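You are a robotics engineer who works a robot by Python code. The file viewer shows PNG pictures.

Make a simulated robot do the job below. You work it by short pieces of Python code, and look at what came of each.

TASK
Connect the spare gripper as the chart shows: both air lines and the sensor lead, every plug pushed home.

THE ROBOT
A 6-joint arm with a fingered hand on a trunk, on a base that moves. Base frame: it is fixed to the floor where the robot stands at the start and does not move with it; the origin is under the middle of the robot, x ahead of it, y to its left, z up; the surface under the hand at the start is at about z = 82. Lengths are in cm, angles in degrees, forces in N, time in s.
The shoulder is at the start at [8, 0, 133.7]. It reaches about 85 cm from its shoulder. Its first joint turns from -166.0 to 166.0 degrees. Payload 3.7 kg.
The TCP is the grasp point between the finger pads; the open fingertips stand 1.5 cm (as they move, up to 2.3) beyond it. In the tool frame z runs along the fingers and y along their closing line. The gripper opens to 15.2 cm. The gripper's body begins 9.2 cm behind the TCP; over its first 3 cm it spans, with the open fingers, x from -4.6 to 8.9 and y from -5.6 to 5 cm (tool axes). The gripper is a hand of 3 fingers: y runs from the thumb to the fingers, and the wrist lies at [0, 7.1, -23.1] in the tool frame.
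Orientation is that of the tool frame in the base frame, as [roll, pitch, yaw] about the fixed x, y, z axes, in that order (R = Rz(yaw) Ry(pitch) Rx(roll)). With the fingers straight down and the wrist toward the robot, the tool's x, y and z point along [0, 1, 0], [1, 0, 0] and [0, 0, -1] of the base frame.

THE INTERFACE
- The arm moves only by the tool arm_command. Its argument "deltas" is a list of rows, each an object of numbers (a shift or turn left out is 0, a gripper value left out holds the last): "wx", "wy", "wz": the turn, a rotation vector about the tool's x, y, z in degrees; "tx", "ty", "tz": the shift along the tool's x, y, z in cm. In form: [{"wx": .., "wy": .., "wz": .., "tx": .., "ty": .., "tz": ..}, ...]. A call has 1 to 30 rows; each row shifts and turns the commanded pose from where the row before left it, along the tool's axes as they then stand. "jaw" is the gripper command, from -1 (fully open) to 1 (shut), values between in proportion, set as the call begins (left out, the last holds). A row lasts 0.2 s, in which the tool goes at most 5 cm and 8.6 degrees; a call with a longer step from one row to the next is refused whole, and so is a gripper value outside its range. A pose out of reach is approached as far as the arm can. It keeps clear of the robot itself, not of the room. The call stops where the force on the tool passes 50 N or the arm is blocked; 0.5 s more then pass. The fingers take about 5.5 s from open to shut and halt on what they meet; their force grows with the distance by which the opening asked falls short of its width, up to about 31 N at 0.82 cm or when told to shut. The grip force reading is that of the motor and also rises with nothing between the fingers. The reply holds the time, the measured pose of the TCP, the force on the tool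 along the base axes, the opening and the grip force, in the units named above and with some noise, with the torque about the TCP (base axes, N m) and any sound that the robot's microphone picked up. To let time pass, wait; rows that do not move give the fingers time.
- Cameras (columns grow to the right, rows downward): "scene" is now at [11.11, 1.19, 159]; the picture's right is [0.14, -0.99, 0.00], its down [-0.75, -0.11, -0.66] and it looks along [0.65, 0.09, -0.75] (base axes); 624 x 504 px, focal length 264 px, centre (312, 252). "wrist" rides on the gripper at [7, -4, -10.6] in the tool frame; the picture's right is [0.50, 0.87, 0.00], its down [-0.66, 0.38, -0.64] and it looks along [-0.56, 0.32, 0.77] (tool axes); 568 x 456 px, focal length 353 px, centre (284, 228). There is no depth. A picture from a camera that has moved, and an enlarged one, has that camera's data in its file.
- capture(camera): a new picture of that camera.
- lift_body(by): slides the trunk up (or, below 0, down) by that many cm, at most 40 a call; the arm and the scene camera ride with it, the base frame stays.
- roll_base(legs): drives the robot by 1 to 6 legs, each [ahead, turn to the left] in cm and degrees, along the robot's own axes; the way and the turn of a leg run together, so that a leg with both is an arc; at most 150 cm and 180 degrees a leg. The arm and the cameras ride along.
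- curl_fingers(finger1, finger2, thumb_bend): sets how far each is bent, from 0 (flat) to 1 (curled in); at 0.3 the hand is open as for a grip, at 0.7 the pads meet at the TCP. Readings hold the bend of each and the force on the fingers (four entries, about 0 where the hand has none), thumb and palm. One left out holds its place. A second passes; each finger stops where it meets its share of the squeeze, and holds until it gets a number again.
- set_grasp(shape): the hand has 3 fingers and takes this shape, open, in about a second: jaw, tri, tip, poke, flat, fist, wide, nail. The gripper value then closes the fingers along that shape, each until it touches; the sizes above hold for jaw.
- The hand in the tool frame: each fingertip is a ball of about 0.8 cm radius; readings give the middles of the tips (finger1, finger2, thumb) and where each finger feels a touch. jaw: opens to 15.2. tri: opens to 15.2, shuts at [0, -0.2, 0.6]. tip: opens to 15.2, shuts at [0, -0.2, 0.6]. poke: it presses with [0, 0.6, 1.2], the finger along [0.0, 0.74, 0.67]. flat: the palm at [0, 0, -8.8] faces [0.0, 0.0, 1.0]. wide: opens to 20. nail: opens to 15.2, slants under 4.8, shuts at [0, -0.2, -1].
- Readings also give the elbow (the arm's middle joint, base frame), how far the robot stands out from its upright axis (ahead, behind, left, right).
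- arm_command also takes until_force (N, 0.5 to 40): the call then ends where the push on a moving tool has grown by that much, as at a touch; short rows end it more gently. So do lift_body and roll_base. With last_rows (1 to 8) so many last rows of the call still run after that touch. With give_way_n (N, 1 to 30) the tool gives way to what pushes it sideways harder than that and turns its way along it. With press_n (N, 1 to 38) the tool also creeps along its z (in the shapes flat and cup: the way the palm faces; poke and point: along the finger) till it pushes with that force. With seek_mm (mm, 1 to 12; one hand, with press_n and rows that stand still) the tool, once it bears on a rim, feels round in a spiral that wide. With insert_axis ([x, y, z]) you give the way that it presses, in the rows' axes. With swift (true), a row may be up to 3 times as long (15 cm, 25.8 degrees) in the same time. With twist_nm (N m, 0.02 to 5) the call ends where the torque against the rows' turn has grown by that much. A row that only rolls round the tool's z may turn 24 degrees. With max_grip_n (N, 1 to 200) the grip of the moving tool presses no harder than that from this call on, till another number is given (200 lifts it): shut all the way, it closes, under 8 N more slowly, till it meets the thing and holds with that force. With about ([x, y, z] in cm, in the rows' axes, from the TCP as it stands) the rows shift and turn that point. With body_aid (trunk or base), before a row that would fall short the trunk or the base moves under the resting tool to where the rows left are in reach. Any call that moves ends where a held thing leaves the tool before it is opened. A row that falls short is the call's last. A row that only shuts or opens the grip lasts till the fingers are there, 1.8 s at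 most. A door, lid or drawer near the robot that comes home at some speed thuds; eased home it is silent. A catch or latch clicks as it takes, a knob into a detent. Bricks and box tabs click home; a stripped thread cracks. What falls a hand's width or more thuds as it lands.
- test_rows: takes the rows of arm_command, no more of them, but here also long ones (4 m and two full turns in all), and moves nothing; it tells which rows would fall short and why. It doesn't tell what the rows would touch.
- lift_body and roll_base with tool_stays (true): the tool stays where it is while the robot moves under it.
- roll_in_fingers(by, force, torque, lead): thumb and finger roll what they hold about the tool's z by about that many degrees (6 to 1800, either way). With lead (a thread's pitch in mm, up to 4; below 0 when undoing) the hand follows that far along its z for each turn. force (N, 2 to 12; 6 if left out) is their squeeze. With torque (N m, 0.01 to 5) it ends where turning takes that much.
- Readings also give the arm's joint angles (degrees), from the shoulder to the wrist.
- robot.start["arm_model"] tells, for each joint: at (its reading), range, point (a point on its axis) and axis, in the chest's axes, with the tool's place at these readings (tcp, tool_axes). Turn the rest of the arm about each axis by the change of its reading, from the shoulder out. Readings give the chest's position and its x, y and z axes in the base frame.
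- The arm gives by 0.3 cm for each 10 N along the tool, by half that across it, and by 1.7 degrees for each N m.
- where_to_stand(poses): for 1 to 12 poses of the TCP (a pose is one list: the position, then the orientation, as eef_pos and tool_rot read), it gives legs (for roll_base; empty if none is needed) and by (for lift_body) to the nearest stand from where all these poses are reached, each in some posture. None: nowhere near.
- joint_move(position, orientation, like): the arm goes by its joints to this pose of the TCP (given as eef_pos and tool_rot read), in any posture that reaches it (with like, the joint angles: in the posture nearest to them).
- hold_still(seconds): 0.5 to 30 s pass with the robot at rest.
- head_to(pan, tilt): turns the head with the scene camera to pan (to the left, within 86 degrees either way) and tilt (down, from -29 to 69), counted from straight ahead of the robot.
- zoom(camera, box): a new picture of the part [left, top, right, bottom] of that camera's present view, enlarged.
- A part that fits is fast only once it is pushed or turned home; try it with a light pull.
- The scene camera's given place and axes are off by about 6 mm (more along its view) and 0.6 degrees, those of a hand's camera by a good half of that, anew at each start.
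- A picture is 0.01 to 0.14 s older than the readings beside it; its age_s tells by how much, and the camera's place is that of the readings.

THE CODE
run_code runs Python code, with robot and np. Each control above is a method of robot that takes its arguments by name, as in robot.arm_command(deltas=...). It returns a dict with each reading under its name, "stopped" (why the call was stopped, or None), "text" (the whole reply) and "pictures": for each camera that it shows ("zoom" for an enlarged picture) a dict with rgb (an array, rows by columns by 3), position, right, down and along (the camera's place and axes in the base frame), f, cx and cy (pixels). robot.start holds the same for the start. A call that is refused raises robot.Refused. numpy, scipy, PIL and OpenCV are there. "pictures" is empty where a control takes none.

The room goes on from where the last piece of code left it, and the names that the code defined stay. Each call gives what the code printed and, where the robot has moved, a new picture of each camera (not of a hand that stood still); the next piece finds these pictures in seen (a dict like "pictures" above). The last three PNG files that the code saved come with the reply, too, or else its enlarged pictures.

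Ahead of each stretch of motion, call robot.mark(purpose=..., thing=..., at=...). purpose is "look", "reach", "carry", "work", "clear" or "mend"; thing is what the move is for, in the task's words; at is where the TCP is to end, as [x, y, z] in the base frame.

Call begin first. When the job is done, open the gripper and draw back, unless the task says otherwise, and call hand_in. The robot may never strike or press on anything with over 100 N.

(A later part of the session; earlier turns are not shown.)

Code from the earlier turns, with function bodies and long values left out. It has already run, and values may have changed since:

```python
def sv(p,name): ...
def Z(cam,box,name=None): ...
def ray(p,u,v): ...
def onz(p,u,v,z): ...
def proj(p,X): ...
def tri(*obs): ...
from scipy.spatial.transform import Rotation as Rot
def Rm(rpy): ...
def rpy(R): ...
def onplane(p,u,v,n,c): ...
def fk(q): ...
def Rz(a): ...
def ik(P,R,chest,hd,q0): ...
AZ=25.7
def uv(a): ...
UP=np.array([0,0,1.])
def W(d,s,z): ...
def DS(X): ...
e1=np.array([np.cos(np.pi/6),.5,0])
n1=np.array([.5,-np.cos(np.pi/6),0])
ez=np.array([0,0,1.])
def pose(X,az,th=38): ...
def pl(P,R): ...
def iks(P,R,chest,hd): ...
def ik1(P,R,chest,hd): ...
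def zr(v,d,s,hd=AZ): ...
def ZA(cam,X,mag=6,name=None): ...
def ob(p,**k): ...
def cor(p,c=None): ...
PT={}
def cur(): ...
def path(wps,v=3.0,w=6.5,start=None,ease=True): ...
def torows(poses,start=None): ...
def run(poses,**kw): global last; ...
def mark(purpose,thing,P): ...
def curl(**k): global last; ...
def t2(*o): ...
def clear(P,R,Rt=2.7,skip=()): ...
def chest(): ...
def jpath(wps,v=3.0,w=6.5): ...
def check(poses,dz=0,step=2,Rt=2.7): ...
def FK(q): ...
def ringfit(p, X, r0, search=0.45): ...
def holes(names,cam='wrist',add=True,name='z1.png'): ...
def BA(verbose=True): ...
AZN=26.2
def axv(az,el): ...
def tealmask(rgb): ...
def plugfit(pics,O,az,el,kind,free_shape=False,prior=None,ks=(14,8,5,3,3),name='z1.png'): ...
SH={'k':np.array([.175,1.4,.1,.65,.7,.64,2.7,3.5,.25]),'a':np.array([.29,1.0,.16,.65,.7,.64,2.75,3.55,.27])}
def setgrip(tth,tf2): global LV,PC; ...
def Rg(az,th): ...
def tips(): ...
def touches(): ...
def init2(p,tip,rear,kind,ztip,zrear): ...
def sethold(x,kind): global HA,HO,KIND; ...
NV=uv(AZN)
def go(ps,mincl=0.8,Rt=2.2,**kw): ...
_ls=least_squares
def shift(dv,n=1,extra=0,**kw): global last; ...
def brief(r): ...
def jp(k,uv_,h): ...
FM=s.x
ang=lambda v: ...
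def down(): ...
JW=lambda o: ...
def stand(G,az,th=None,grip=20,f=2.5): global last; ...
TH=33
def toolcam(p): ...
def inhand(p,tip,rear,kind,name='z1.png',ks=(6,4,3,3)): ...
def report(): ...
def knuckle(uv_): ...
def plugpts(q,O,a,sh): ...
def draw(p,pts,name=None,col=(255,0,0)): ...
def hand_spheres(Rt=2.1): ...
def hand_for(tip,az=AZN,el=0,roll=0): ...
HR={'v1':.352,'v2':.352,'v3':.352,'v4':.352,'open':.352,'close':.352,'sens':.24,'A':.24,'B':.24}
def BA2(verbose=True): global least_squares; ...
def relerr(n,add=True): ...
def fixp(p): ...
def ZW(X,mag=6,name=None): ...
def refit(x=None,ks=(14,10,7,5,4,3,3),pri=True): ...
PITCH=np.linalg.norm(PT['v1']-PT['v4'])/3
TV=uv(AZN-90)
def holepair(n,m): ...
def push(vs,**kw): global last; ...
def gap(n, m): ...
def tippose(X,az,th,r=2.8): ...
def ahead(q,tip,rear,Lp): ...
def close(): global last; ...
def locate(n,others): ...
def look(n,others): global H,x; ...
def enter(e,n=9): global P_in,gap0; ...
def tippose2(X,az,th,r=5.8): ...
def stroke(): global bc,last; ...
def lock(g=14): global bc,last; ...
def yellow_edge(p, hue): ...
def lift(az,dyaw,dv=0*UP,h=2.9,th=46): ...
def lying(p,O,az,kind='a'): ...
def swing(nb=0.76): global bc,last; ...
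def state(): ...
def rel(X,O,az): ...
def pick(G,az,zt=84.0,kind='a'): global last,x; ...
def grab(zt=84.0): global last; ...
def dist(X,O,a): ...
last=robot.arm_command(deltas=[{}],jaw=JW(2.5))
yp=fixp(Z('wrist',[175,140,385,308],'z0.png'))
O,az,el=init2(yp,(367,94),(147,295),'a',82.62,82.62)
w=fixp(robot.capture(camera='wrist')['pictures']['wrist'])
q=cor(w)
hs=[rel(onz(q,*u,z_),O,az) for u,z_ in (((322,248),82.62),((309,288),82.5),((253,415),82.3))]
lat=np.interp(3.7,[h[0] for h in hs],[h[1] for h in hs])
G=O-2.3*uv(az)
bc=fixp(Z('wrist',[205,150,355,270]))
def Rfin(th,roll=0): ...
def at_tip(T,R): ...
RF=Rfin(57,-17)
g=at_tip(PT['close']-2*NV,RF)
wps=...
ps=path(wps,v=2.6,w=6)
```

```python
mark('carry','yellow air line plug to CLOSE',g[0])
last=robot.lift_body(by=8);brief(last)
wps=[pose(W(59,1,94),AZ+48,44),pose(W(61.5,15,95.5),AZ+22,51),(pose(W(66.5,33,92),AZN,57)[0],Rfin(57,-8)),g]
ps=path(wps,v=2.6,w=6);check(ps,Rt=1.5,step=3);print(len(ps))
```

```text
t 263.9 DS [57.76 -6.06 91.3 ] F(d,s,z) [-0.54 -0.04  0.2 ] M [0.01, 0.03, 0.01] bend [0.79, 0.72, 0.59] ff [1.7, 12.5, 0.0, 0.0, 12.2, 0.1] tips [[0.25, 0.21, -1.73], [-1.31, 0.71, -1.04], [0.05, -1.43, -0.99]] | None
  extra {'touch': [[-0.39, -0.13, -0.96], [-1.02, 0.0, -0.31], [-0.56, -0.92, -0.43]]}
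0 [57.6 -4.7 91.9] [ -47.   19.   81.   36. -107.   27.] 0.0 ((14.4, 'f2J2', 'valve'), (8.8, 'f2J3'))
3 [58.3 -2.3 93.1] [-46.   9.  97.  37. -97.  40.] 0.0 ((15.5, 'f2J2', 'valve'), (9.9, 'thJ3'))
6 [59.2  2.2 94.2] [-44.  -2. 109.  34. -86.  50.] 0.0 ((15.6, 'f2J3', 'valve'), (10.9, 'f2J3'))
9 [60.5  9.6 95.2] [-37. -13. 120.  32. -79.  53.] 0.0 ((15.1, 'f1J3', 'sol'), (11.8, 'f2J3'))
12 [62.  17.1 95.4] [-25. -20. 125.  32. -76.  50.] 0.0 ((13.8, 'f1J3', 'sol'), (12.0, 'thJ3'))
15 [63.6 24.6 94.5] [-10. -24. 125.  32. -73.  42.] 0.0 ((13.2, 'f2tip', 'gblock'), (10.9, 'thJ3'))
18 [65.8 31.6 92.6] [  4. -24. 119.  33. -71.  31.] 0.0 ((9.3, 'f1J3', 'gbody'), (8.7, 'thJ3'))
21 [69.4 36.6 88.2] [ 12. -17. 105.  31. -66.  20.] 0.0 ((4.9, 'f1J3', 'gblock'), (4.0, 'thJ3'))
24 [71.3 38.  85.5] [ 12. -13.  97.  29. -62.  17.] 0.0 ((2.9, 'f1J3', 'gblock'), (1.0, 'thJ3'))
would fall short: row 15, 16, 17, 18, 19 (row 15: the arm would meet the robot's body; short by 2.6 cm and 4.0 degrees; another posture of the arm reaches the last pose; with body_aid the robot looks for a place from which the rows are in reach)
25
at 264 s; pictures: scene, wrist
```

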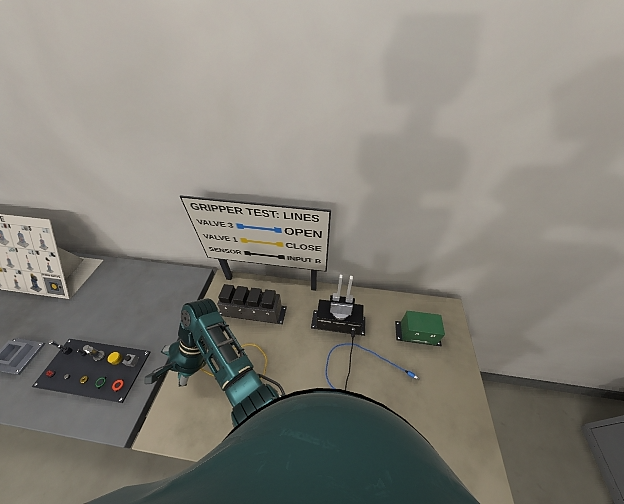

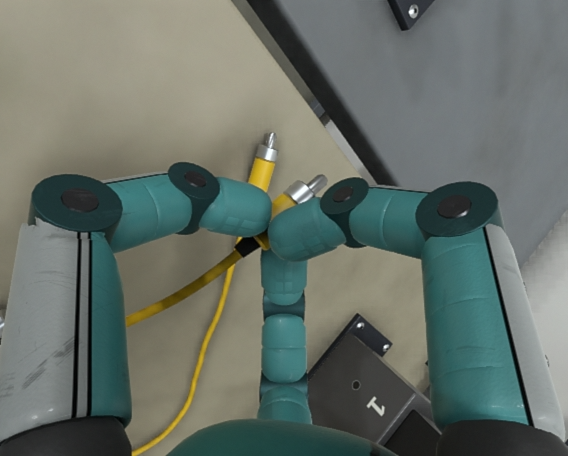

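```python
RF=Rfin(58,-16)
g=at_tip(PT['close']-2*NV,RF)
wps=[pose(W(60,1,93.5),AZ+50,42),pose(W(64.5,15,94),AZ+26,48),(pose(W(68.8,32,91),AZN+6,55)[0],Rot.from_rotvec(UP*np.radians(6)).as_matrix()@Rfin(55,-8)),g]
ps=path(wps,v=2.5,w=6);check(ps,Rt=1.5,step=3);print(len(ps))
if go(ps,Rt=1.5):
    bc=fixp(Z('wrist',[205,130,385,274],'z0.png'));Z('scene',[170,290,440,440],'z1.png')
```

```text
0 [57.7 -4.6 91.9] [ -47.   19.   81.   36. -107.   27.] 0.0 ((14.3, 'f2J2', 'valve'), (8.8, 'f2J3'))
3 [58.8 -2.1 93. ] [-45.  10.  95.  37. -99.  39.] 0.0 ((14.9, 'f2J2', 'valve'), (9.8, 'thJ3'))
6 [60.7  2.9 93.6] [-41.   0. 107.  36. -89.  47.] 0.0 ((14.1, 'f2J3', 'valve'), (10.3, 'f2J3'))
9 [62.9  9.7 93.9] [-31.  -8. 114.  35. -85.  47.] 0.0 ((12.3, 'f1J3', 'sol'), (10.6, 'f2J3'))
12 [64.9 16.6 94. ] [-19. -13. 118.  36. -84.  43.] 0.0 ((10.4, 'f1J3', 'sol'), (10.6, 'thJ3'))
15 [66.6 23.5 93.2] [ -7. -16. 118.  36. -81.  36.] 0.0 ((10.0, 'f2J3', 'gblock'), (9.6, 'thJ3'))
18 [68.3 30.3 91.6] [  5. -17. 114.  35. -77.  27.] 0.0 ((7.1, 'f1tip', 'gblock'), (7.7, 'thJ3'))
21 [70.3 36.  87.9] [ 12. -15. 103.  32. -68.  18.] 0.0 ((3.9, 'f1J3', 'gblock'), (3.7, 'thJ3'))
24 [71.3 38.  85.4] [ 13. -13.  96.  31. -61.  14.] 0.0 ((2.9, 'f1J3', 'gblock'), (1.0, 'thJ2'))
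every row is in reach
25
t 269.3 DS [72.54 38.05 85.65] F(d,s,z) [-0.46 -0.89  0.3 ] M [-0.02, -0.01, -0.03] bend [0.79, 0.72, 0.6] ff [4.3, 14.7, 0.1, 0.0, 14.5, 0.0] tips [[0.16, 0.07, -1.67], [-1.29, 0.74, -0.86], [0.05, -1.43, -0.99]] | None
  extra {'touch': [[-0.42, -0.26, -1.15], [-1.04, 0.1, -0.43], [-0.4, -0.76, -0.44]]}
  err [-0.06  0.14  0.1 ] [ 0.09  0.12 -0.12]
at 269 s; pictures: scene, wrist, z0.png, z1.png
```

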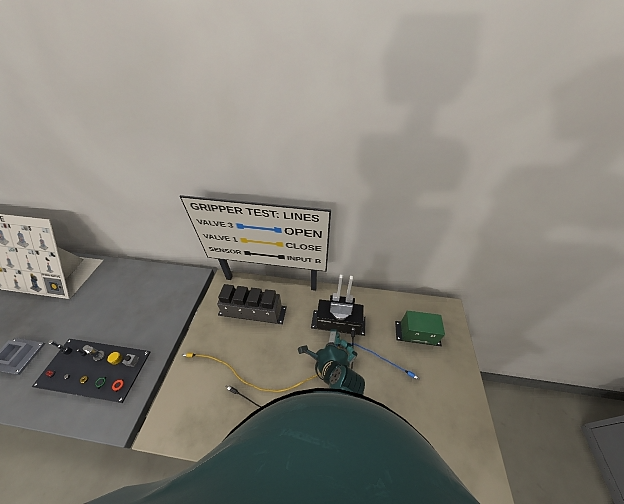

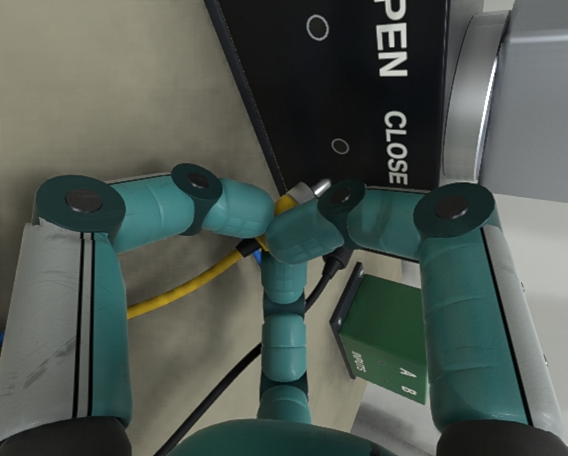

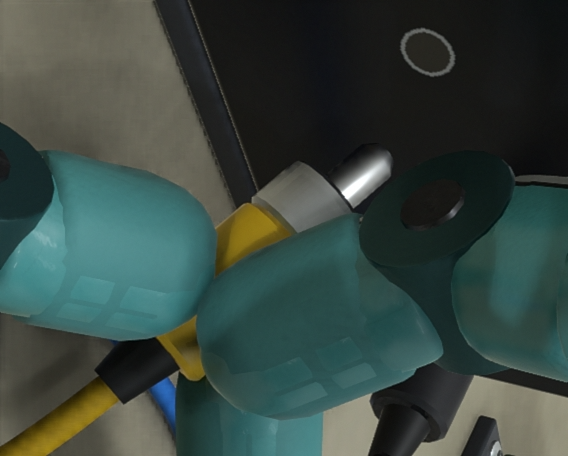

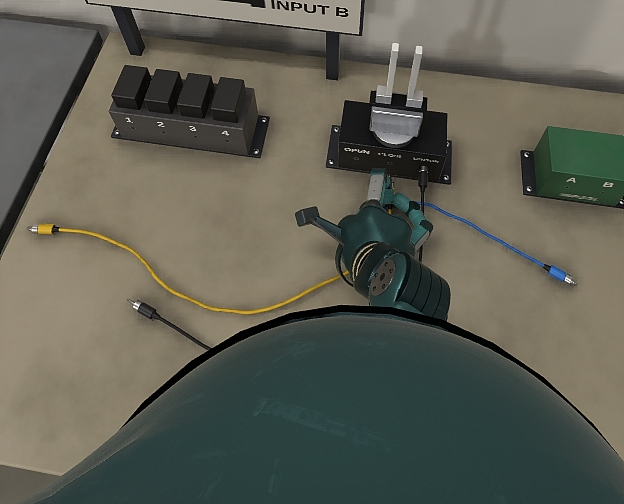

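```python
x=inhand(bc,(388,152),(108,387),'a',name='z2.png');knuckle((342,195));state()
print('J2',jp('f',(452,206),FM[6]))
H=locate('close',['open'])
def f1clear(th,J3,J2,depth=0):
    F=np.array([np.cos(np.radians(th)),np.sin(np.radians(th))]);U=np.array([F[1],-F[0]])
    T=HO+HA*SH[KIND][1];T=np.array([T@e1,T[2]])
    out=[]
    for t in np.linspace(0,1,5):
        J=(1-t)*np.array(J3)+t*np.array(J2)-T;out.append((round(float(J@U),1),round(float(-J@F-(.97+.18*t)-depth),2)))
    return out
J3_=jp('f',(342,195),FM[6]);J2_=jp('f',(452,206),FM[6])
for th in (38,42,46,50,54,58): print(th,f1clear(th,J3_,J2_))
Z('wrist',[400,0,568,135],'z0.png');
```

```text
len 4.46 theta 28.8
plug [73.67 38.02 86.19] az-AZ 5.3 el 24.9 n 63 rms 1.29 
in hand [0.84 0.63 0.67] [0.71 0.46 0.54]
theta 32.7 yaw -2.4 lat -0.05 face ahead of pinch 2.34
J3 [ 2.53 -1.73] face ahead of J3 centre 0.05 of tip centre 2.0
ball: behind 2.00 up 1.50 left 0.15 | touch: behind 2.28 up 0.70 left 0.14
ball: behind 2.29 up 0.32 left -1.16 | touch: behind 2.17 up -0.10 left -0.48
ball: behind 2.40 up 0.47 left 1.39 | touch: behind 2.11 up -0.02 left 0.59
J2 [ 5.07 -3.99]
  close [ 0.28 -0.12  0.37] 70
  open [ 0.23 -0.12  0.35] 70
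hole [76.38 37.82 86.42] res [-0.8 -1.1 -0.1  1.4  0.7 -1.   0.5 -0.2  1.7 -0.4  0.1 -1.8] sd [0.03 0.01 0.01]
38 [(2.7, 0.3), (3.6, 0.1), (4.4, -0.09), (5.2, -0.29), (6.1, -0.49)]
42 [(2.6, 0.49), (3.5, 0.35), (4.3, 0.21), (5.2, 0.07), (6.0, -0.07)]
46 [(2.5, 0.67), (3.4, 0.59), (4.2, 0.51), (5.1, 0.43), (5.9, 0.35)]
50 [(2.4, 0.84), (3.2, 0.82), (4.1, 0.8), (4.9, 0.78), (5.8, 0.76)]
54 [(2.3, 1.0), (3.1, 1.04), (4.0, 1.08), (4.8, 1.12), (5.6, 1.16)]
58 [(2.1, 1.15), (3.0, 1.25), (3.8, 1.35), (4.6, 1.45), (5.5, 1.55)]
at 269 s; pictures: z2.png, z0.png
```

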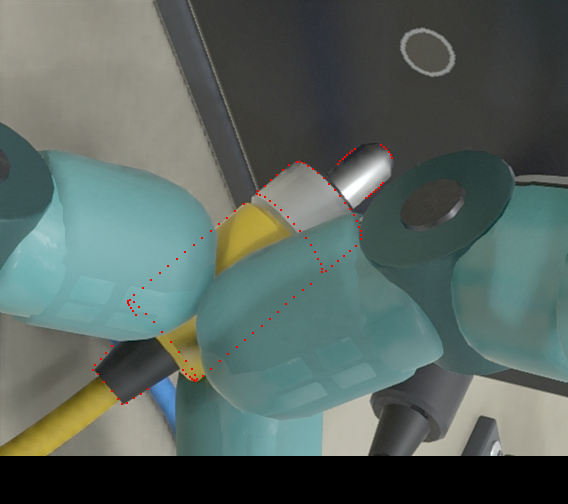

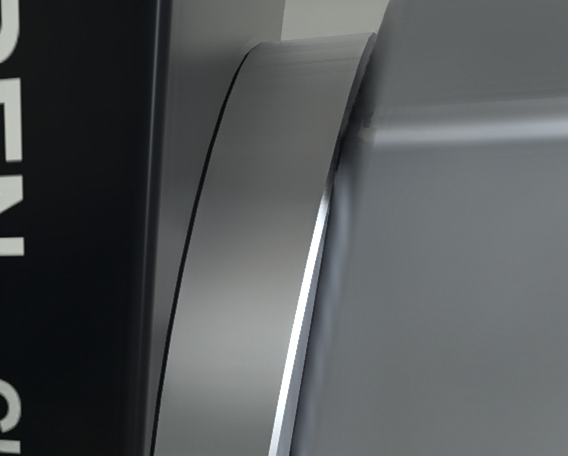

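```python
ROLL=-14
g=at_tip(H-0.45*NV,Rfin(44,ROLL));mark('work','yellow air line plug into CLOSE',g[0]+1.4*NV)
run(path([g],v=.5,w=3,ease=False))
e=look('close',['open']);state()
```

```text
t 270.8 DS [73.8  37.66 85.92] F(d,s,z) [0.68 0.44 0.5 ] M [-0.02, 0.0, -0.01] bend [0.8, 0.72, 0.6] ff [3.7, 14.8, 0.0, 0.0, 14.3, 0.1] tips [[0.17, 0.11, -1.74], [-1.29, 0.74, -0.86], [0.05, -1.43, -0.99]] | None
  extra {'touch': [[-0.54, -0.31, -1.18], [-0.97, 0.13, -0.37], [-0.38, -0.92, -0.36]]}
  err [ 0.04 -0.12 -0.04] [-0.35 -0.2  -0.11]
  close [ 0.26 -0.36  0.37] 70
  open [ 0.15 -0.38  0.37] 70
hole [76.35 37.66 86.34] res [-1.3 -0.3 -0.6  1.5  0.7 -1.8  0.6 -0.2  0.7 -0.5  0.1  0.1] sd [0.03 0.01 0.02]
plug [75.   37.72 86.29] az-AZ 1.4 el 13.6 n 64 rms 1.0 
in hand [0.87 0.69 0.58] [0.72 0.47 0.51]
theta 30.6 yaw -2.4 lat -0.08 face ahead of pinch 2.33
hole - tip (fwd,right,up) [ 0.41 -0.03 -0.19]
ball: behind 1.96 up 1.54 left 0.15 | touch: behind 2.39 up 0.64 left 0.16
ball: behind 2.28 up 0.30 left -1.12 | touch: behind 2.08 up -0.13 left -0.44
ball: behind 2.39 up 0.45 left 1.43 | touch: behind 2.14 up -0.15 left 0.77
at 271 s; pictures: scene, wrist, z1.png
```

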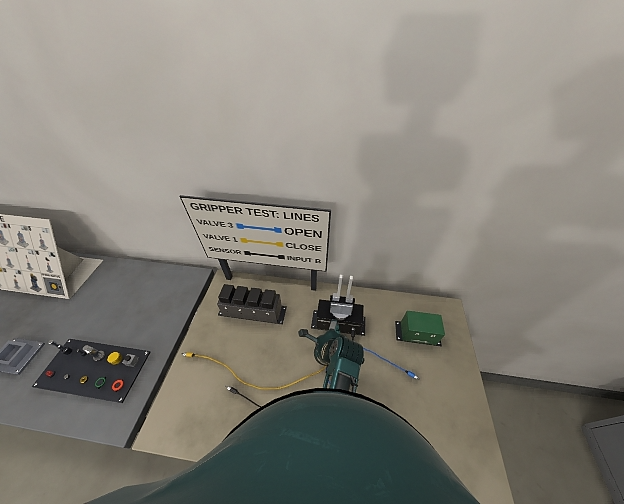

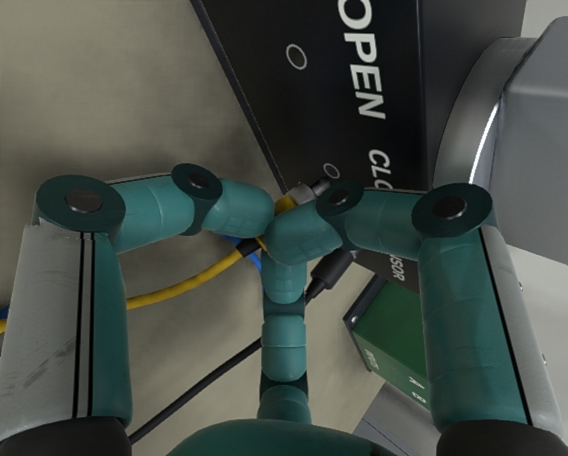

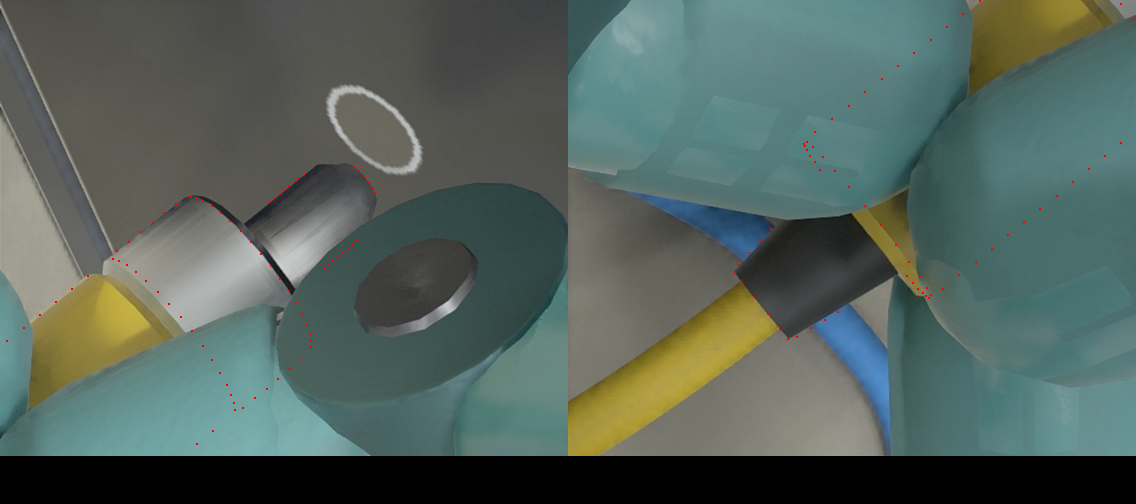

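```python
def tipw():
    P,R=cur();return P+R@(HO+HA*SH[KIND][1])
push([0.1*NV+e[1]*TV+e[2]*UP]+[0.12*NV]*6,until_force=4)
print('tip depth by pose',(tipw()-H)@NV,(tipw()-H)@TV,(tipw()-H)[2])
pf=ZW(H-.5*NV,6,'z0.png')
```

```text
t 272.7 DS [74.5  37.59 85.78] F(d,s,z) [-2.72  0.58 -2.6 ] M [-0.01, 0.0, -0.03] bend [0.8, 0.72, 0.6] ff [4.0, 17.8, 0.1, 0.0, 17.5, 0.0] tips [[0.18, 0.04, -1.78], [-1.29, 0.74, -0.86], [0.0, -1.32, -0.93]] | None
  extra {'touch': [[-0.49, -0.37, -1.2], [-0.92, 0.09, -0.22], [-0.36, -0.79, -0.47]]}
  moved [ 0.7  -0.06 -0.14]
tip depth by pose 0.28824889840306184 -0.027256646695304493 0.04544349642316092
at 273 s; pictures: scene, wrist, z0.png
```

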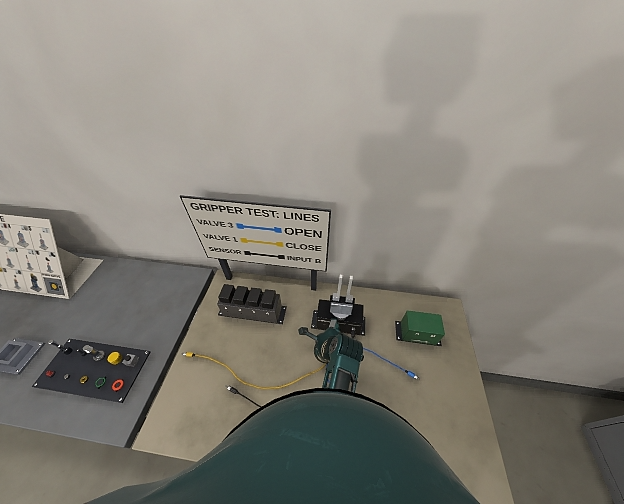

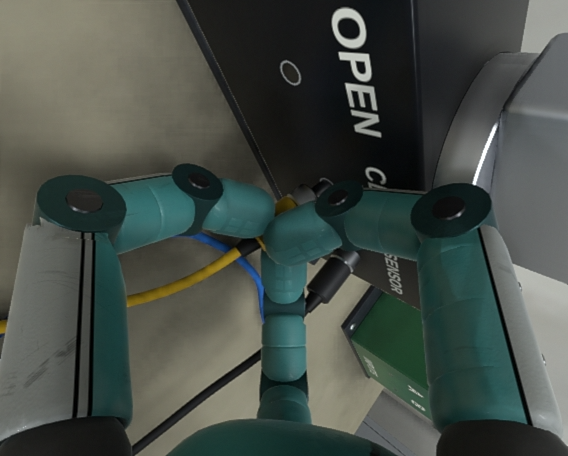

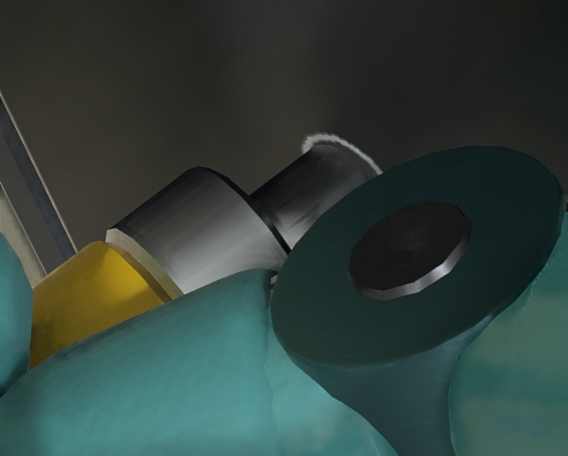

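```python
def locate2(n,others):
    # socket n from neighbouring rings only, depth from ring size and last H
    out=[]
    for k in others:
        p=ZW(PT[k],6);c,dx,s,ring=ringfit(p,PT[k],HR[k],search=.5)
        if s>15: out.append((cor(p),c,np.round((PT[k]-PT[n])@TV/PITCH)*PITCH*TV))
    s=_ls(lambda y:np.concatenate([(y-H)/.1]+[(proj(q,y+off)-c)/.8 for q,c,off in out]),H);return s.x
H2=locate2('close',['open']);print(DS(H2-H))
x,pf,pr=refit(ks=(10,7,5,4,3,3));tip=tipw();print('tip - hole',np.round([(tip-H2)@NV,(tip-H2)@TV,(tip-H2)[2]],2));state()
```

```text
[0.12 0.04 0.13]
plug [75.68 37.75 86.16] az-AZ -1.5 el 13.6 n 58 rms 1.27 
in hand [0.81 0.76 0.58] [0.69 0.5  0.52]
theta 31.3 yaw -5.2 lat -0.03 face ahead of pinch 2.3
tip - hole [ 0.15  0.07 -0.08]
ball: behind 2.02 up 1.54 left 0.31 | touch: behind 2.39 up 0.64 left 0.33
ball: behind 2.21 up 0.28 left -1.03 | touch: behind 1.95 up -0.26 left -0.28
ball: behind 2.39 up 0.39 left 1.40 | touch: behind 2.13 up -0.03 left 0.76
at 273 s; pictures: z1.png
```

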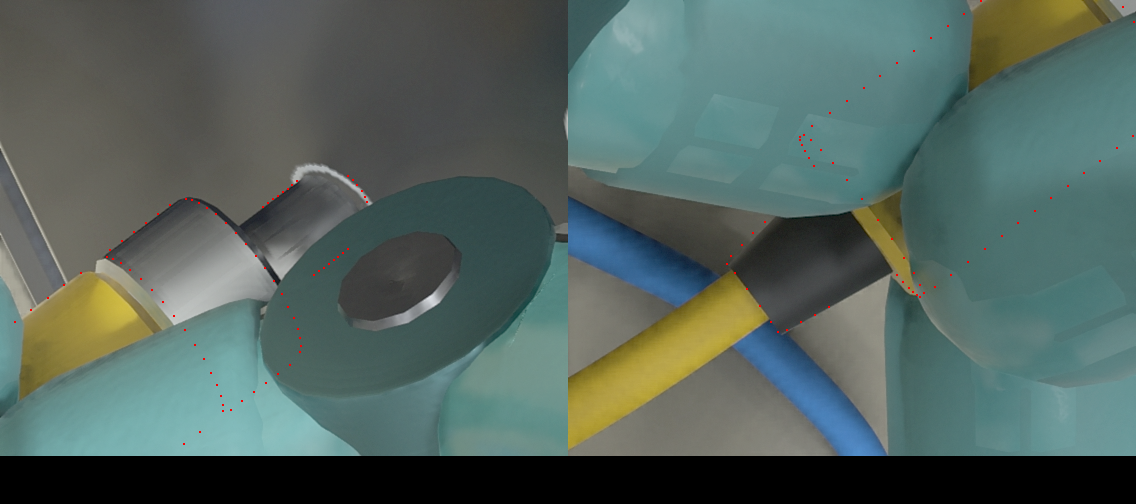

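```python
PIV=np.array([-0.7,-0.41,-0.6])
def lever(dv,th,n=6,f=6,extra=0):
    global last
    P,R=cur();X=P+R@PIV;R1=Rfin(th,ROLL);rv=Rot.from_matrix(R1@R.T).as_rotvec();ps=[]
    for i in range(1,n+1):
        Ri=Rot.from_rotvec(rv*i/n).as_matrix()@R;ps.append((X+dv*i/n-Ri@PIV,Ri))
    Rm_=ps[n//2][1]
    last=robot.arm_command(deltas=torows(ps)+[{}]*extra,press_n=f,insert_axis=[float(a) for a in Rm_.T@NV]);brief(last)
    P2,R2=cur();print('  pivot moved',DS(P2+R2@PIV-X))
lever(0.45*UP,48)
pf=fixp(Z('wrist',[225,150,375,270],'z0.png'))
```

```text
t 274.4 DS [74.44 37.66 86.04] F(d,s,z) [-6.17  0.36 -5.8 ] M [-0.02, 0.12, -0.02] bend [0.82, 0.72, 0.6] ff [8.8, 22.5, 0.1, 0.0, 24.0, 0.0] tips [[-0.12, -0.08, -1.99], [-1.2, 0.73, -0.87], [0.0, -1.32, -0.93]] | None
  extra {'touch': [[-0.58, -0.35, -1.28], [-0.99, 0.11, -0.33], [-0.39, -0.78, -0.33]]}
  pivot moved [-0.04  0.07  0.2 ]
at 274 s; pictures: scene, wrist, z0.png
```

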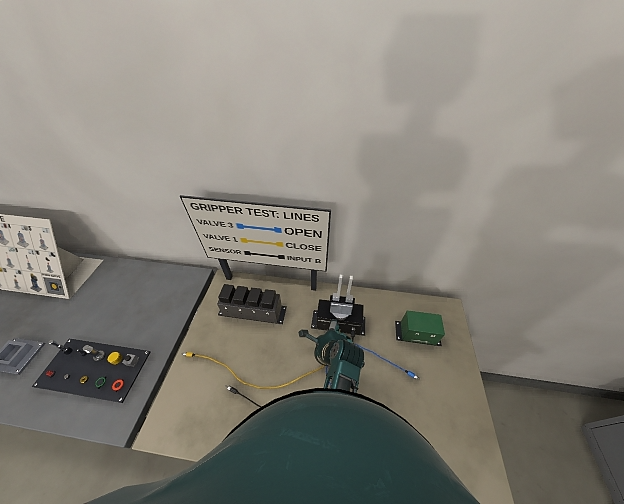

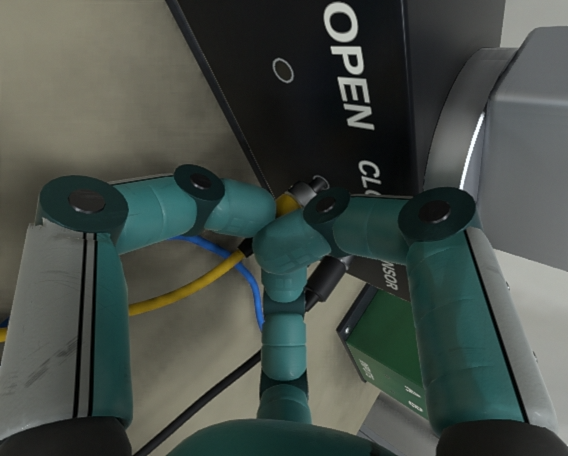

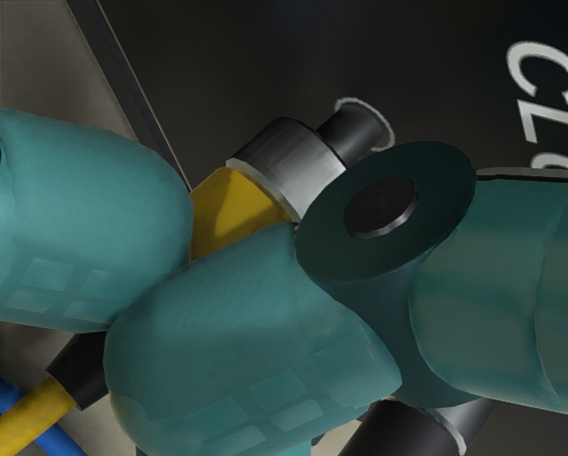

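```python
def status(n,others,j3=None,j2=None):
    global H2,x
    H2=locate2(n,others)
    x,pf,pr=refit(ks=(14,10,7,5,4,3,3));tip=tipw();print('tip - hole',np.round([(tip-H2)@NV,(tip-H2)@TV,(tip-H2)[2]],2));state()
    if j3:
        J3_=jp('f',j3,FM[6]);J2_=jp('f',j2,FM[6]);P,R=cur();print(J3_,J2_)
        for t in np.linspace(0,1,5):
            J=(1-t)*J3_+t*J2_;X=P+R@(J[0]*e1+J[1]*ez)-H2;print('  link up %.1f right %.1f clear %.2f'%(X[2],X@TV,-X@NV-.97-.18*t))
status('close',['open'],(327,207),(434,210))
```

```text
plug [75.67 37.77 86.62] az-AZ 4.6 el 20.9 n 48 rms 0.9 
in hand [0.93 0.83 0.54] [0.77 0.47 0.44]
theta 26.1 yaw -1.1 lat -0.18 face ahead of pinch 2.33
tip - hole [ 0.14 -0.07  0.49]
ball: behind 2.34 up 1.67 left 0.26 | touch: behind 2.51 up 0.80 left 0.27
ball: behind 2.30 up 0.43 left -0.98 | touch: behind 2.19 up -0.11 left -0.34
ball: behind 2.36 up 0.49 left 1.40 | touch: behind 2.14 up -0.08 left 0.73
[ 1.99 -1.99] [ 4.68 -3.89]
  link up 2.3 right -0.8 clear 1.13
  link up 3.1 right -1.0 clear 0.98
  link up 3.9 right -1.2 clear 0.83
  link up 4.7 right -1.4 clear 0.68
  link up 5.5 right -1.6 clear 0.53
at 274 s; pictures: z1.png
```

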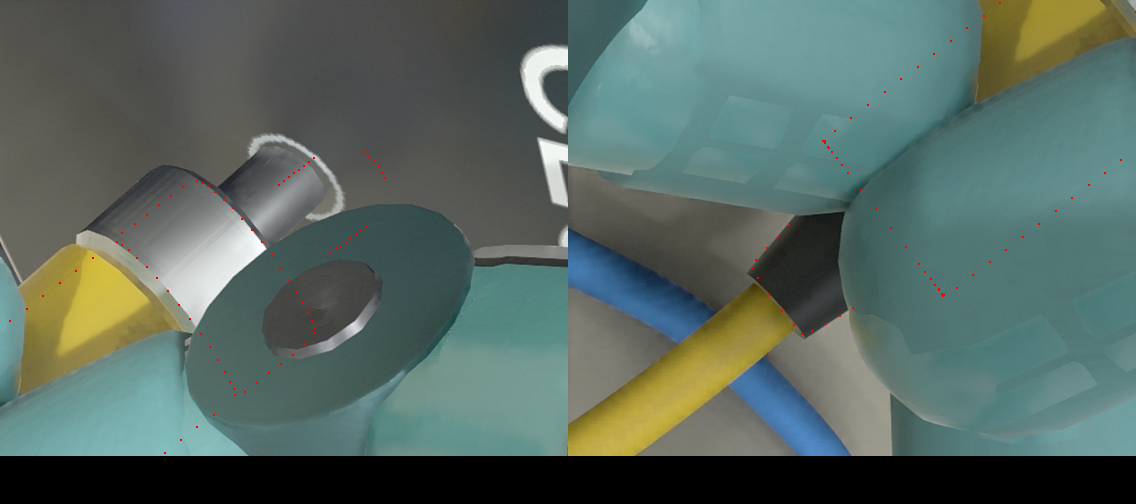

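```python
def status(n,others,j3=None,j2=None):
    global H2,x
    H2=locate2(n,others);P,R=cur();ft=np.array(last['fingertips']);X=P+R@((ft[1]+ft[2])/2);X=X-0.33*(R@np.cross(HA,n1))
    a=(H2-X)/np.linalg.norm(H2-X);x=np.r_[X+2.33*a,np.degrees(np.arctan2(a[1],a[0])),np.degrees(np.arcsin(a[2]))]
    pf=ZW(x[:3]+.2*a,6);pr=ZW(x[:3]-2.8*a,6);c=(ft[1]+ft[2])@n1/2
    def pri(O,a):
        v=H2-O;v=v-a*(v@a);return np.r_[((R.T@(O-2.2*a-P))@n1-c)/.04,v/.05]
    x=plugfit([pf,pr],x[:3],x[3],x[4],KIND,ks=(25,18,12,8,5,3,3),prior=pri);sethold(x,KIND);report()
    print('gap face to socket',round((H2-x[:3])@NV,2));state()
    if j3:
        J3_=jp('f',j3,FM[6]);J2_=jp('f',j2,FM[6])
        for t in (0,.5,1):
            J=(1-t)*J3_+t*J2_;X=P+R@(J[0]*e1+J[1]*ez)-H2;print('  link up %.1f right %.1f clear %.2f'%(X[2],X@TV,-X@NV-.97-.18*t))
status('close',['open'],(327,207),(434,210))
```

```text
plug [75.71 37.9  86.15] az-AZ -3.0 el 8.5 n 59 rms 1.24 
in hand [0.64 0.68 0.9 ] [0.62 0.46 0.64]
theta 39.9 yaw -5.2 lat -0.07 face ahead of pinch 2.36
gap face to socket 0.72
ball: behind 2.66 up 1.55 left 0.28 | touch: behind 2.62 up 0.66 left 0.28
ball: behind 2.24 up 0.35 left -0.96 | touch: behind 2.05 up -0.14 left -0.32
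ball: behind 2.48 up 0.41 left 1.41 | touch: behind 2.09 up -0.10 left 0.75
  link up 2.3 right -0.8 clear 1.13
  link up 3.9 right -1.2 clear 0.83
  link up 5.5 right -1.6 clear 0.53
at 274 s; pictures: z1.png
```

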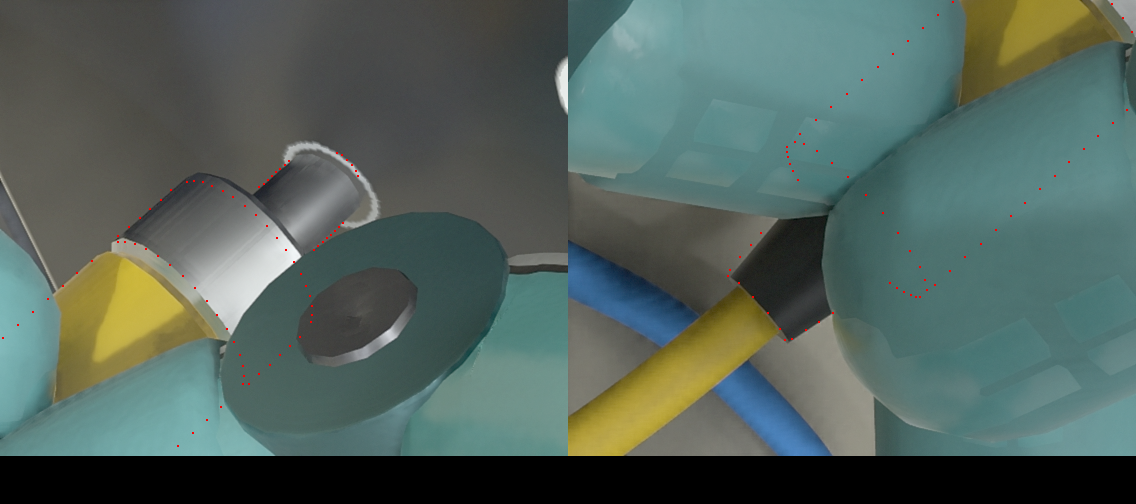

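```python
lever(0.5*UP+0.08*TV,52,n=6,f=7)
status('close',['open'])
```

```text
t 276.1 DS [74.41 37.69 86.68] F(d,s,z) [-6.85 -0.52 -5.9 ] M [-0.02, 0.1, -0.02] bend [0.81, 0.72, 0.6] ff [12.4, 23.1, 0.1, 0.0, 23.0, 0.0] tips [[-0.02, 0.09, -1.86], [-1.32, 0.7, -0.81], [0.0, -1.32, -0.93]] | None
  extra {'touch': [[-0.49, -0.23, -1.26], [-0.97, 0.26, -0.27], [-0.5, -0.87, -0.26]]}
  pivot moved [-0.02  0.05  0.57]
plug [75.9  37.88 86.42] az-AZ 4.0 el 5.0 n 67 rms 1.16 
in hand [0.52 0.48 1.36] [0.62 0.32 0.72]
theta 46.1 yaw 1.8 lat -0.15 face ahead of pinch 2.58
gap face to socket 0.53
ball: behind 2.77 up 1.76 left 0.07 | touch: behind 2.73 up 0.93 left 0.11
ball: behind 2.62 up 0.44 left -1.11 | touch: behind 2.16 up 0.12 left -0.56
ball: behind 2.54 up 0.62 left 1.30 | touch: behind 2.22 up 0.00 left 0.66
at 276 s; pictures: scene, wrist, z1.png
```

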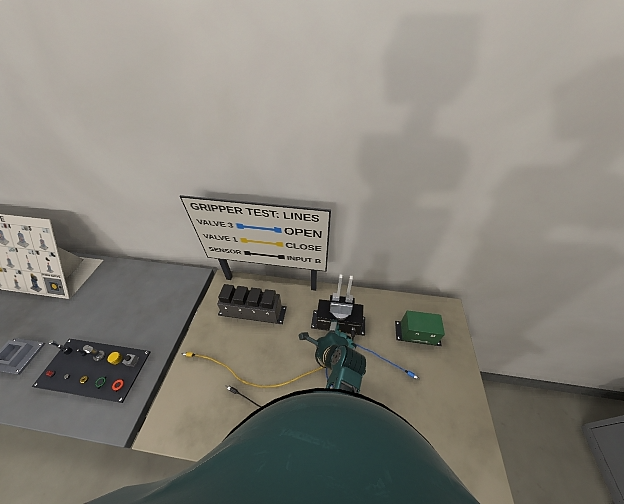

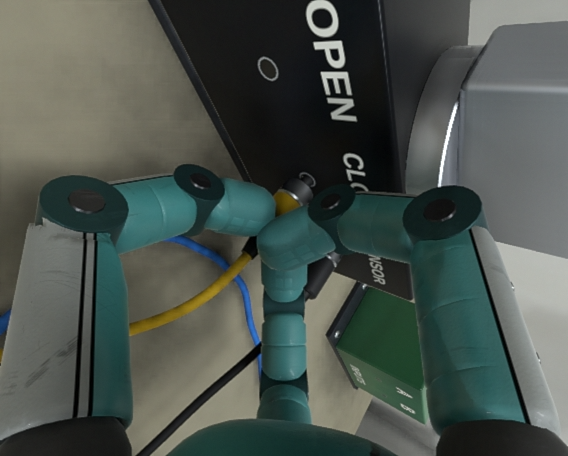

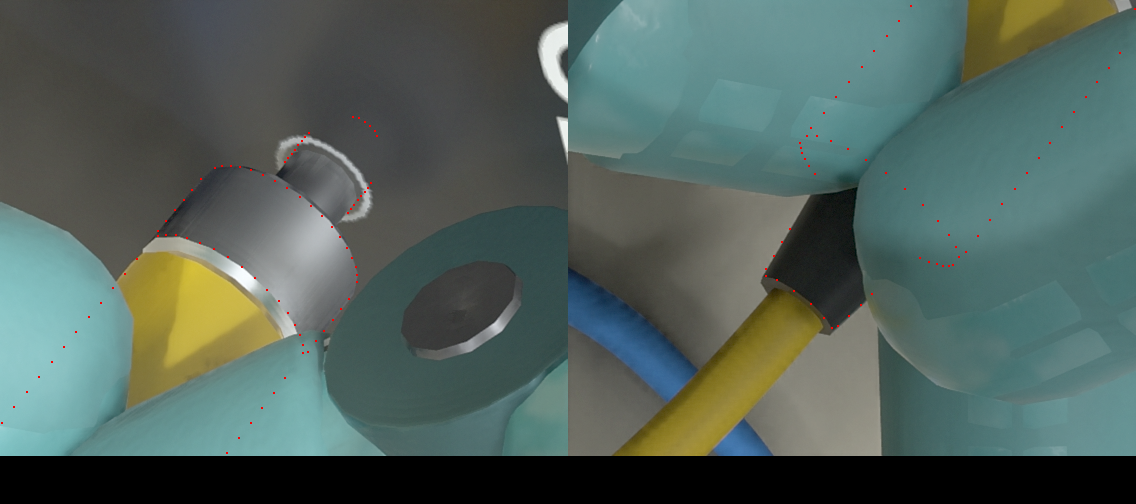

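```python
push([0.15*NV]*9,until_force=15)
status('close',['open'])
```

```text
t 278.4 DS [75.11 37.63 86.63] F(d,s,z) [-16.24  -0.16  -2.8 ] M [-0.09, 0.12, -0.06] bend [0.83, 0.72, 0.6] ff [9.5, 22.5, 0.0, 0.0, 20.9, 0.0] tips [[-0.21, -0.14, -2.12], [-1.32, 0.7, -0.81], [0.0, -1.32, -0.93]] | None
  extra {'touch': [[-0.55, -0.32, -1.45], [-0.95, 0.22, -0.28], [-0.49, -0.79, -0.19]], 'heard': 'snap'}
  moved [ 0.71 -0.06 -0.05]
plug [76.47 37.86 86.39] az-AZ 3.4 el 5.1 n 50 rms 0.82 
in hand [0.43 0.46 1.24] [0.61 0.32 0.72]
theta 46.1 yaw 1.4 lat -0.17 face ahead of pinch 2.44
gap face to socket -0.03
ball: behind 3.01 up 1.72 left 0.20 | touch: behind 2.79 up 0.97 left 0.19
ball: behind 2.47 up 0.42 left -1.08 | touch: behind 2.02 up 0.11 left -0.48
ball: behind 2.41 up 0.60 left 1.33 | touch: behind 2.00 up -0.03 left 0.63
at 278 s; pictures: scene, wrist, z1.png
```

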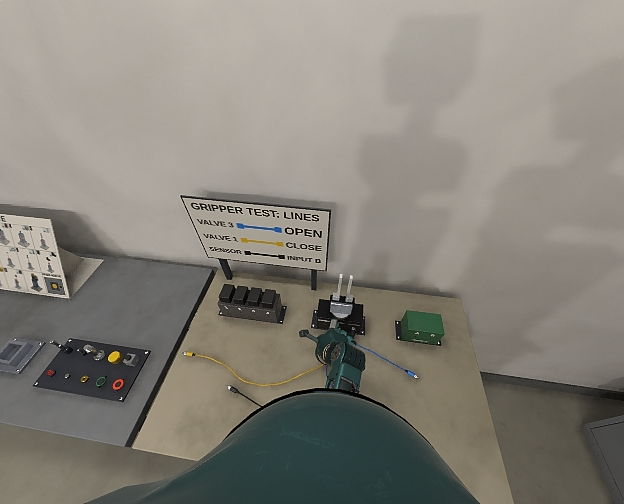

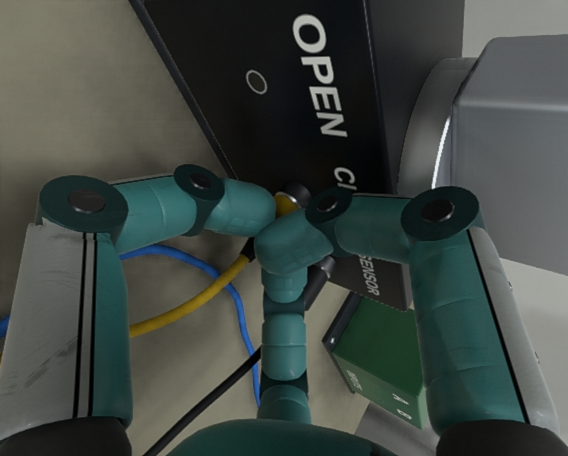

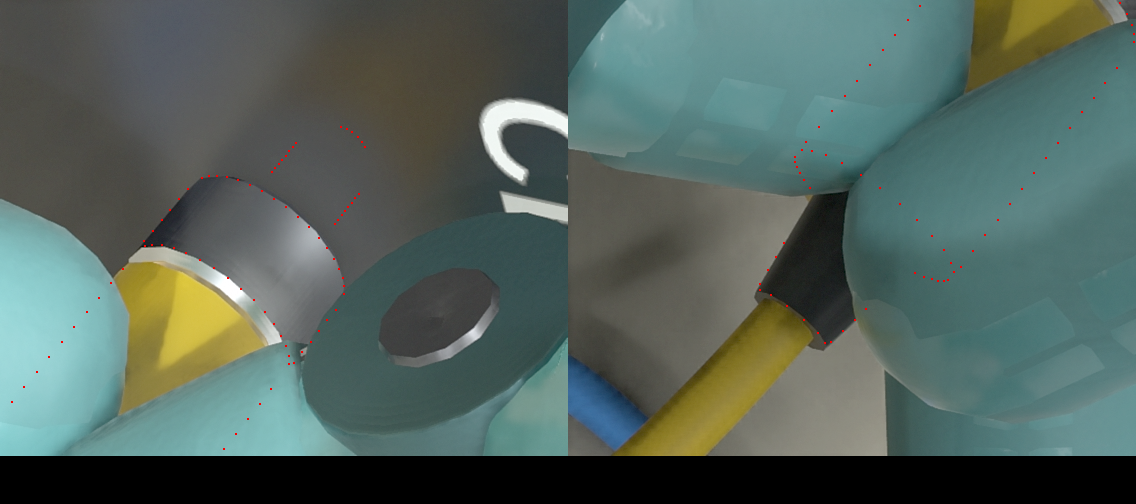

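```python
push([-0.38*NV-0.04*UP]*3+[0*NV]*2)
status('close',['open'])
```

```text
t 279.6 DS [75.11 37.59 86.8 ] F(d,s,z) [-1.96 -1.55 -3.95] M [0.01, 0.06, 0.01] bend [0.82, 0.72, 0.6] ff [9.8, 20.3, 0.0, 0.0, 20.1, 0.0] tips [[-0.21, -0.14, -2.12], [-1.32, 0.7, -0.81], [0.0, -1.32, -0.93]] | None
  extra {'touch': [[-0.62, -0.14, -1.38], [-0.96, 0.13, -0.29], [-0.52, -0.93, -0.24]]}
  moved [-0.01 -0.04  0.17]
plug [76.47 37.82 86.45] az-AZ 4.0 el 3.5 n 52 rms 0.84 
in hand [0.37 0.39 1.32] [0.6  0.29 0.75]
theta 48.4 yaw 2.5 lat -0.17 face ahead of pinch 2.45
gap face to socket 0.01
ball: behind 3.07 up 1.71 left 0.17 | touch: behind 2.76 up 0.96 left -0.03
ball: behind 2.50 up 0.44 left -1.11 | touch: behind 2.07 up 0.11 left -0.44
ball: behind 2.40 up 0.62 left 1.30 | touch: behind 2.08 up -0.03 left 0.70
at 280 s; pictures: scene, wrist, z1.png
```

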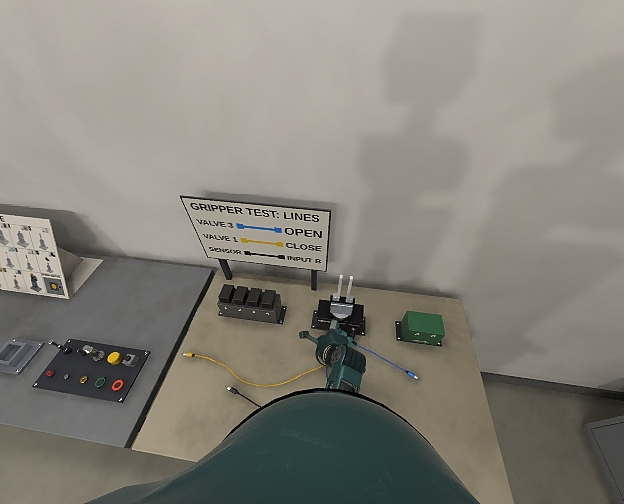

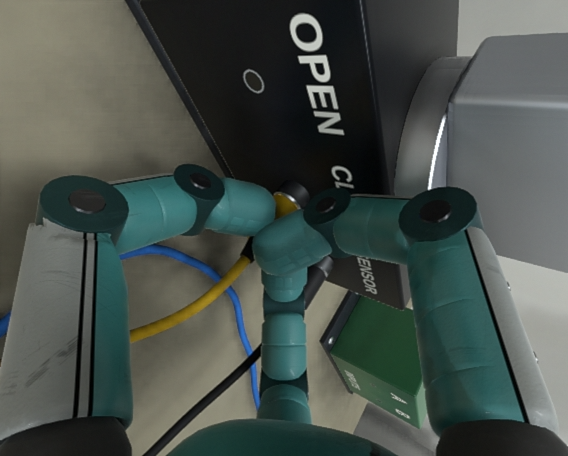

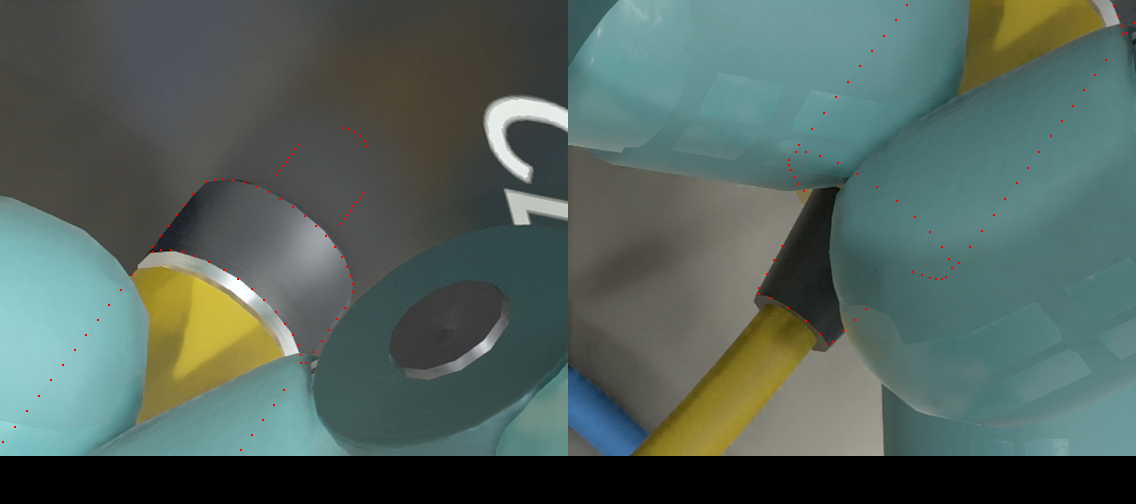

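```python
push([-0.25*NV-0.06*UP]*2+[0*NV]*2)
status('close',['open'])
```

```text
t 280.9 DS [75.03 37.78 86.76] F(d,s,z) [ 3.99 -1.22 -2.45] M [0.01, 0.06, 0.01] bend [0.82, 0.72, 0.6] ff [9.1, 21.2, 0.0, 0.0, 20.6, 0.1] tips [[-0.18, -0.1, -2.02], [-1.3, 0.69, -0.82], [0.03, -1.31, -0.75]] | None
  extra {'touch': [[-0.57, -0.22, -1.37], [-0.94, 0.08, -0.29], [-0.5, -0.94, -0.35]]}
  moved [-0.08  0.19 -0.04]
plug [76.45 37.94 86.37] az-AZ 4.9 el 2.4 n 60 rms 0.83 
in hand [0.42 0.33 1.39] [0.6  0.27 0.76]
theta 49.4 yaw 3.8 lat -0.13 face ahead of pinch 2.45
gap face to socket -0.02
ball: behind 3.05 up 1.66 left 0.07 | touch: behind 2.83 up 0.93 left -0.02
ball: behind 2.60 up 0.44 left -1.18 | touch: behind 2.15 up 0.10 left -0.47
ball: behind 2.29 up 0.51 left 1.22 | touch: behind 2.20 up 0.04 left 0.64
at 281 s; pictures: scene, wrist, z1.png
```

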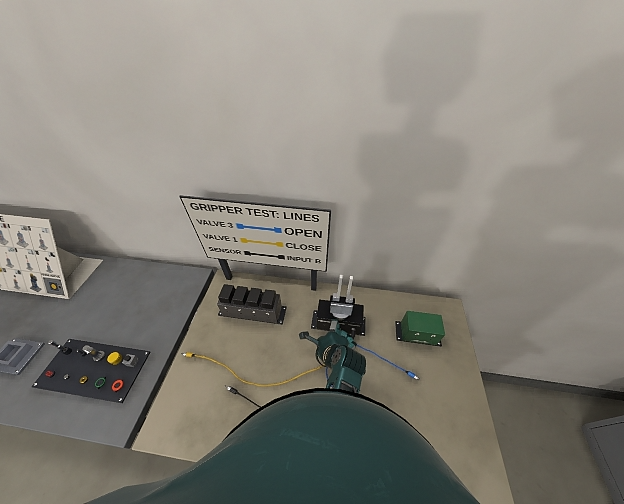

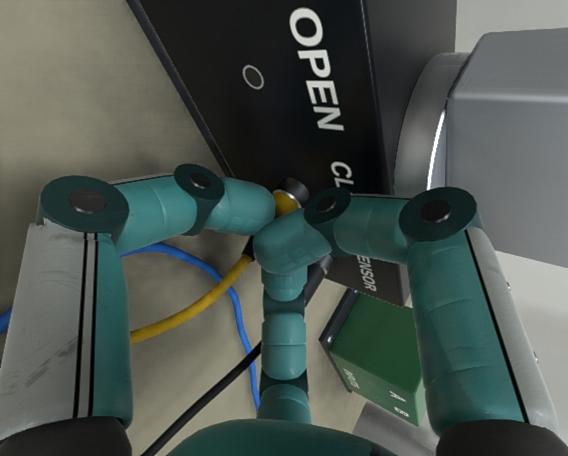

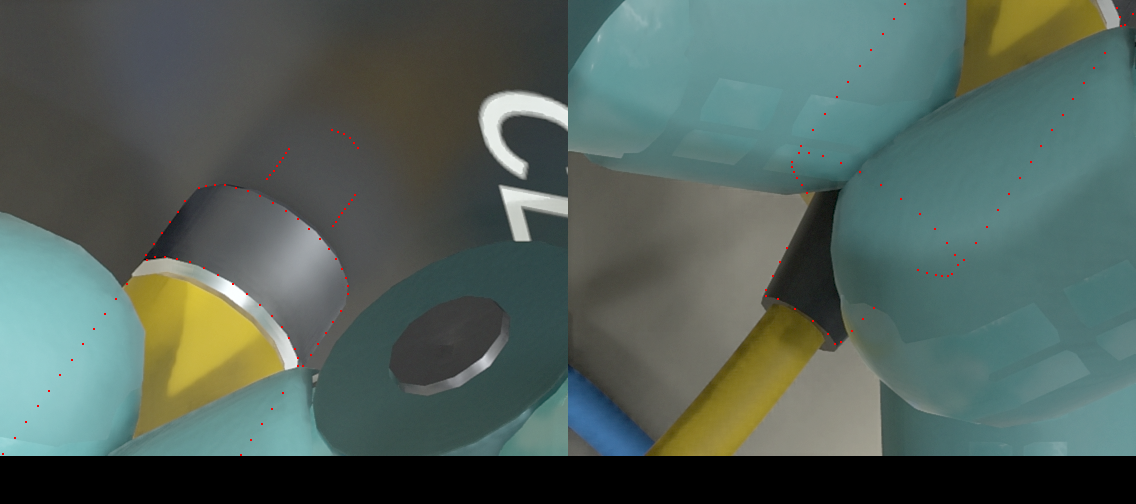

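```python
def release(name):
    P,R=cur();U=R@np.cross(R.T@NV,n1);U/=np.linalg.norm(U)
    mark('clear',name,P-1.9*NV+3.6*U)
    push([0*NV,-0.15*NV,-0.3*NV,-0.4*NV+.1*U,-0.4*NV+.5*U,-0.35*NV+1.3*U,-0.3*NV+1.7*U],jaw=JW(2.5))
release('yellow air line plug')
sp=Z('scene',[300,300,460,429],'z0.png')
```

```text
t 284.2 DS [72.51 36.81 90.28] F(d,s,z) [ 0.13 -0.27 -1.2 ] M [0.0, -0.01, 0.0] bend [0.69, 0.69, 0.55] ff [0.0, 0.1, 0.0, 0.0, 0.0, 0.0] tips [[1.86, 0.99, -1.06], [-1.88, 1.08, -1.01], [0.04, -2.05, -1.01]] | None
  moved [-2.51 -0.98  3.52]
at 284 s; pictures: scene, wrist, z0.png
```

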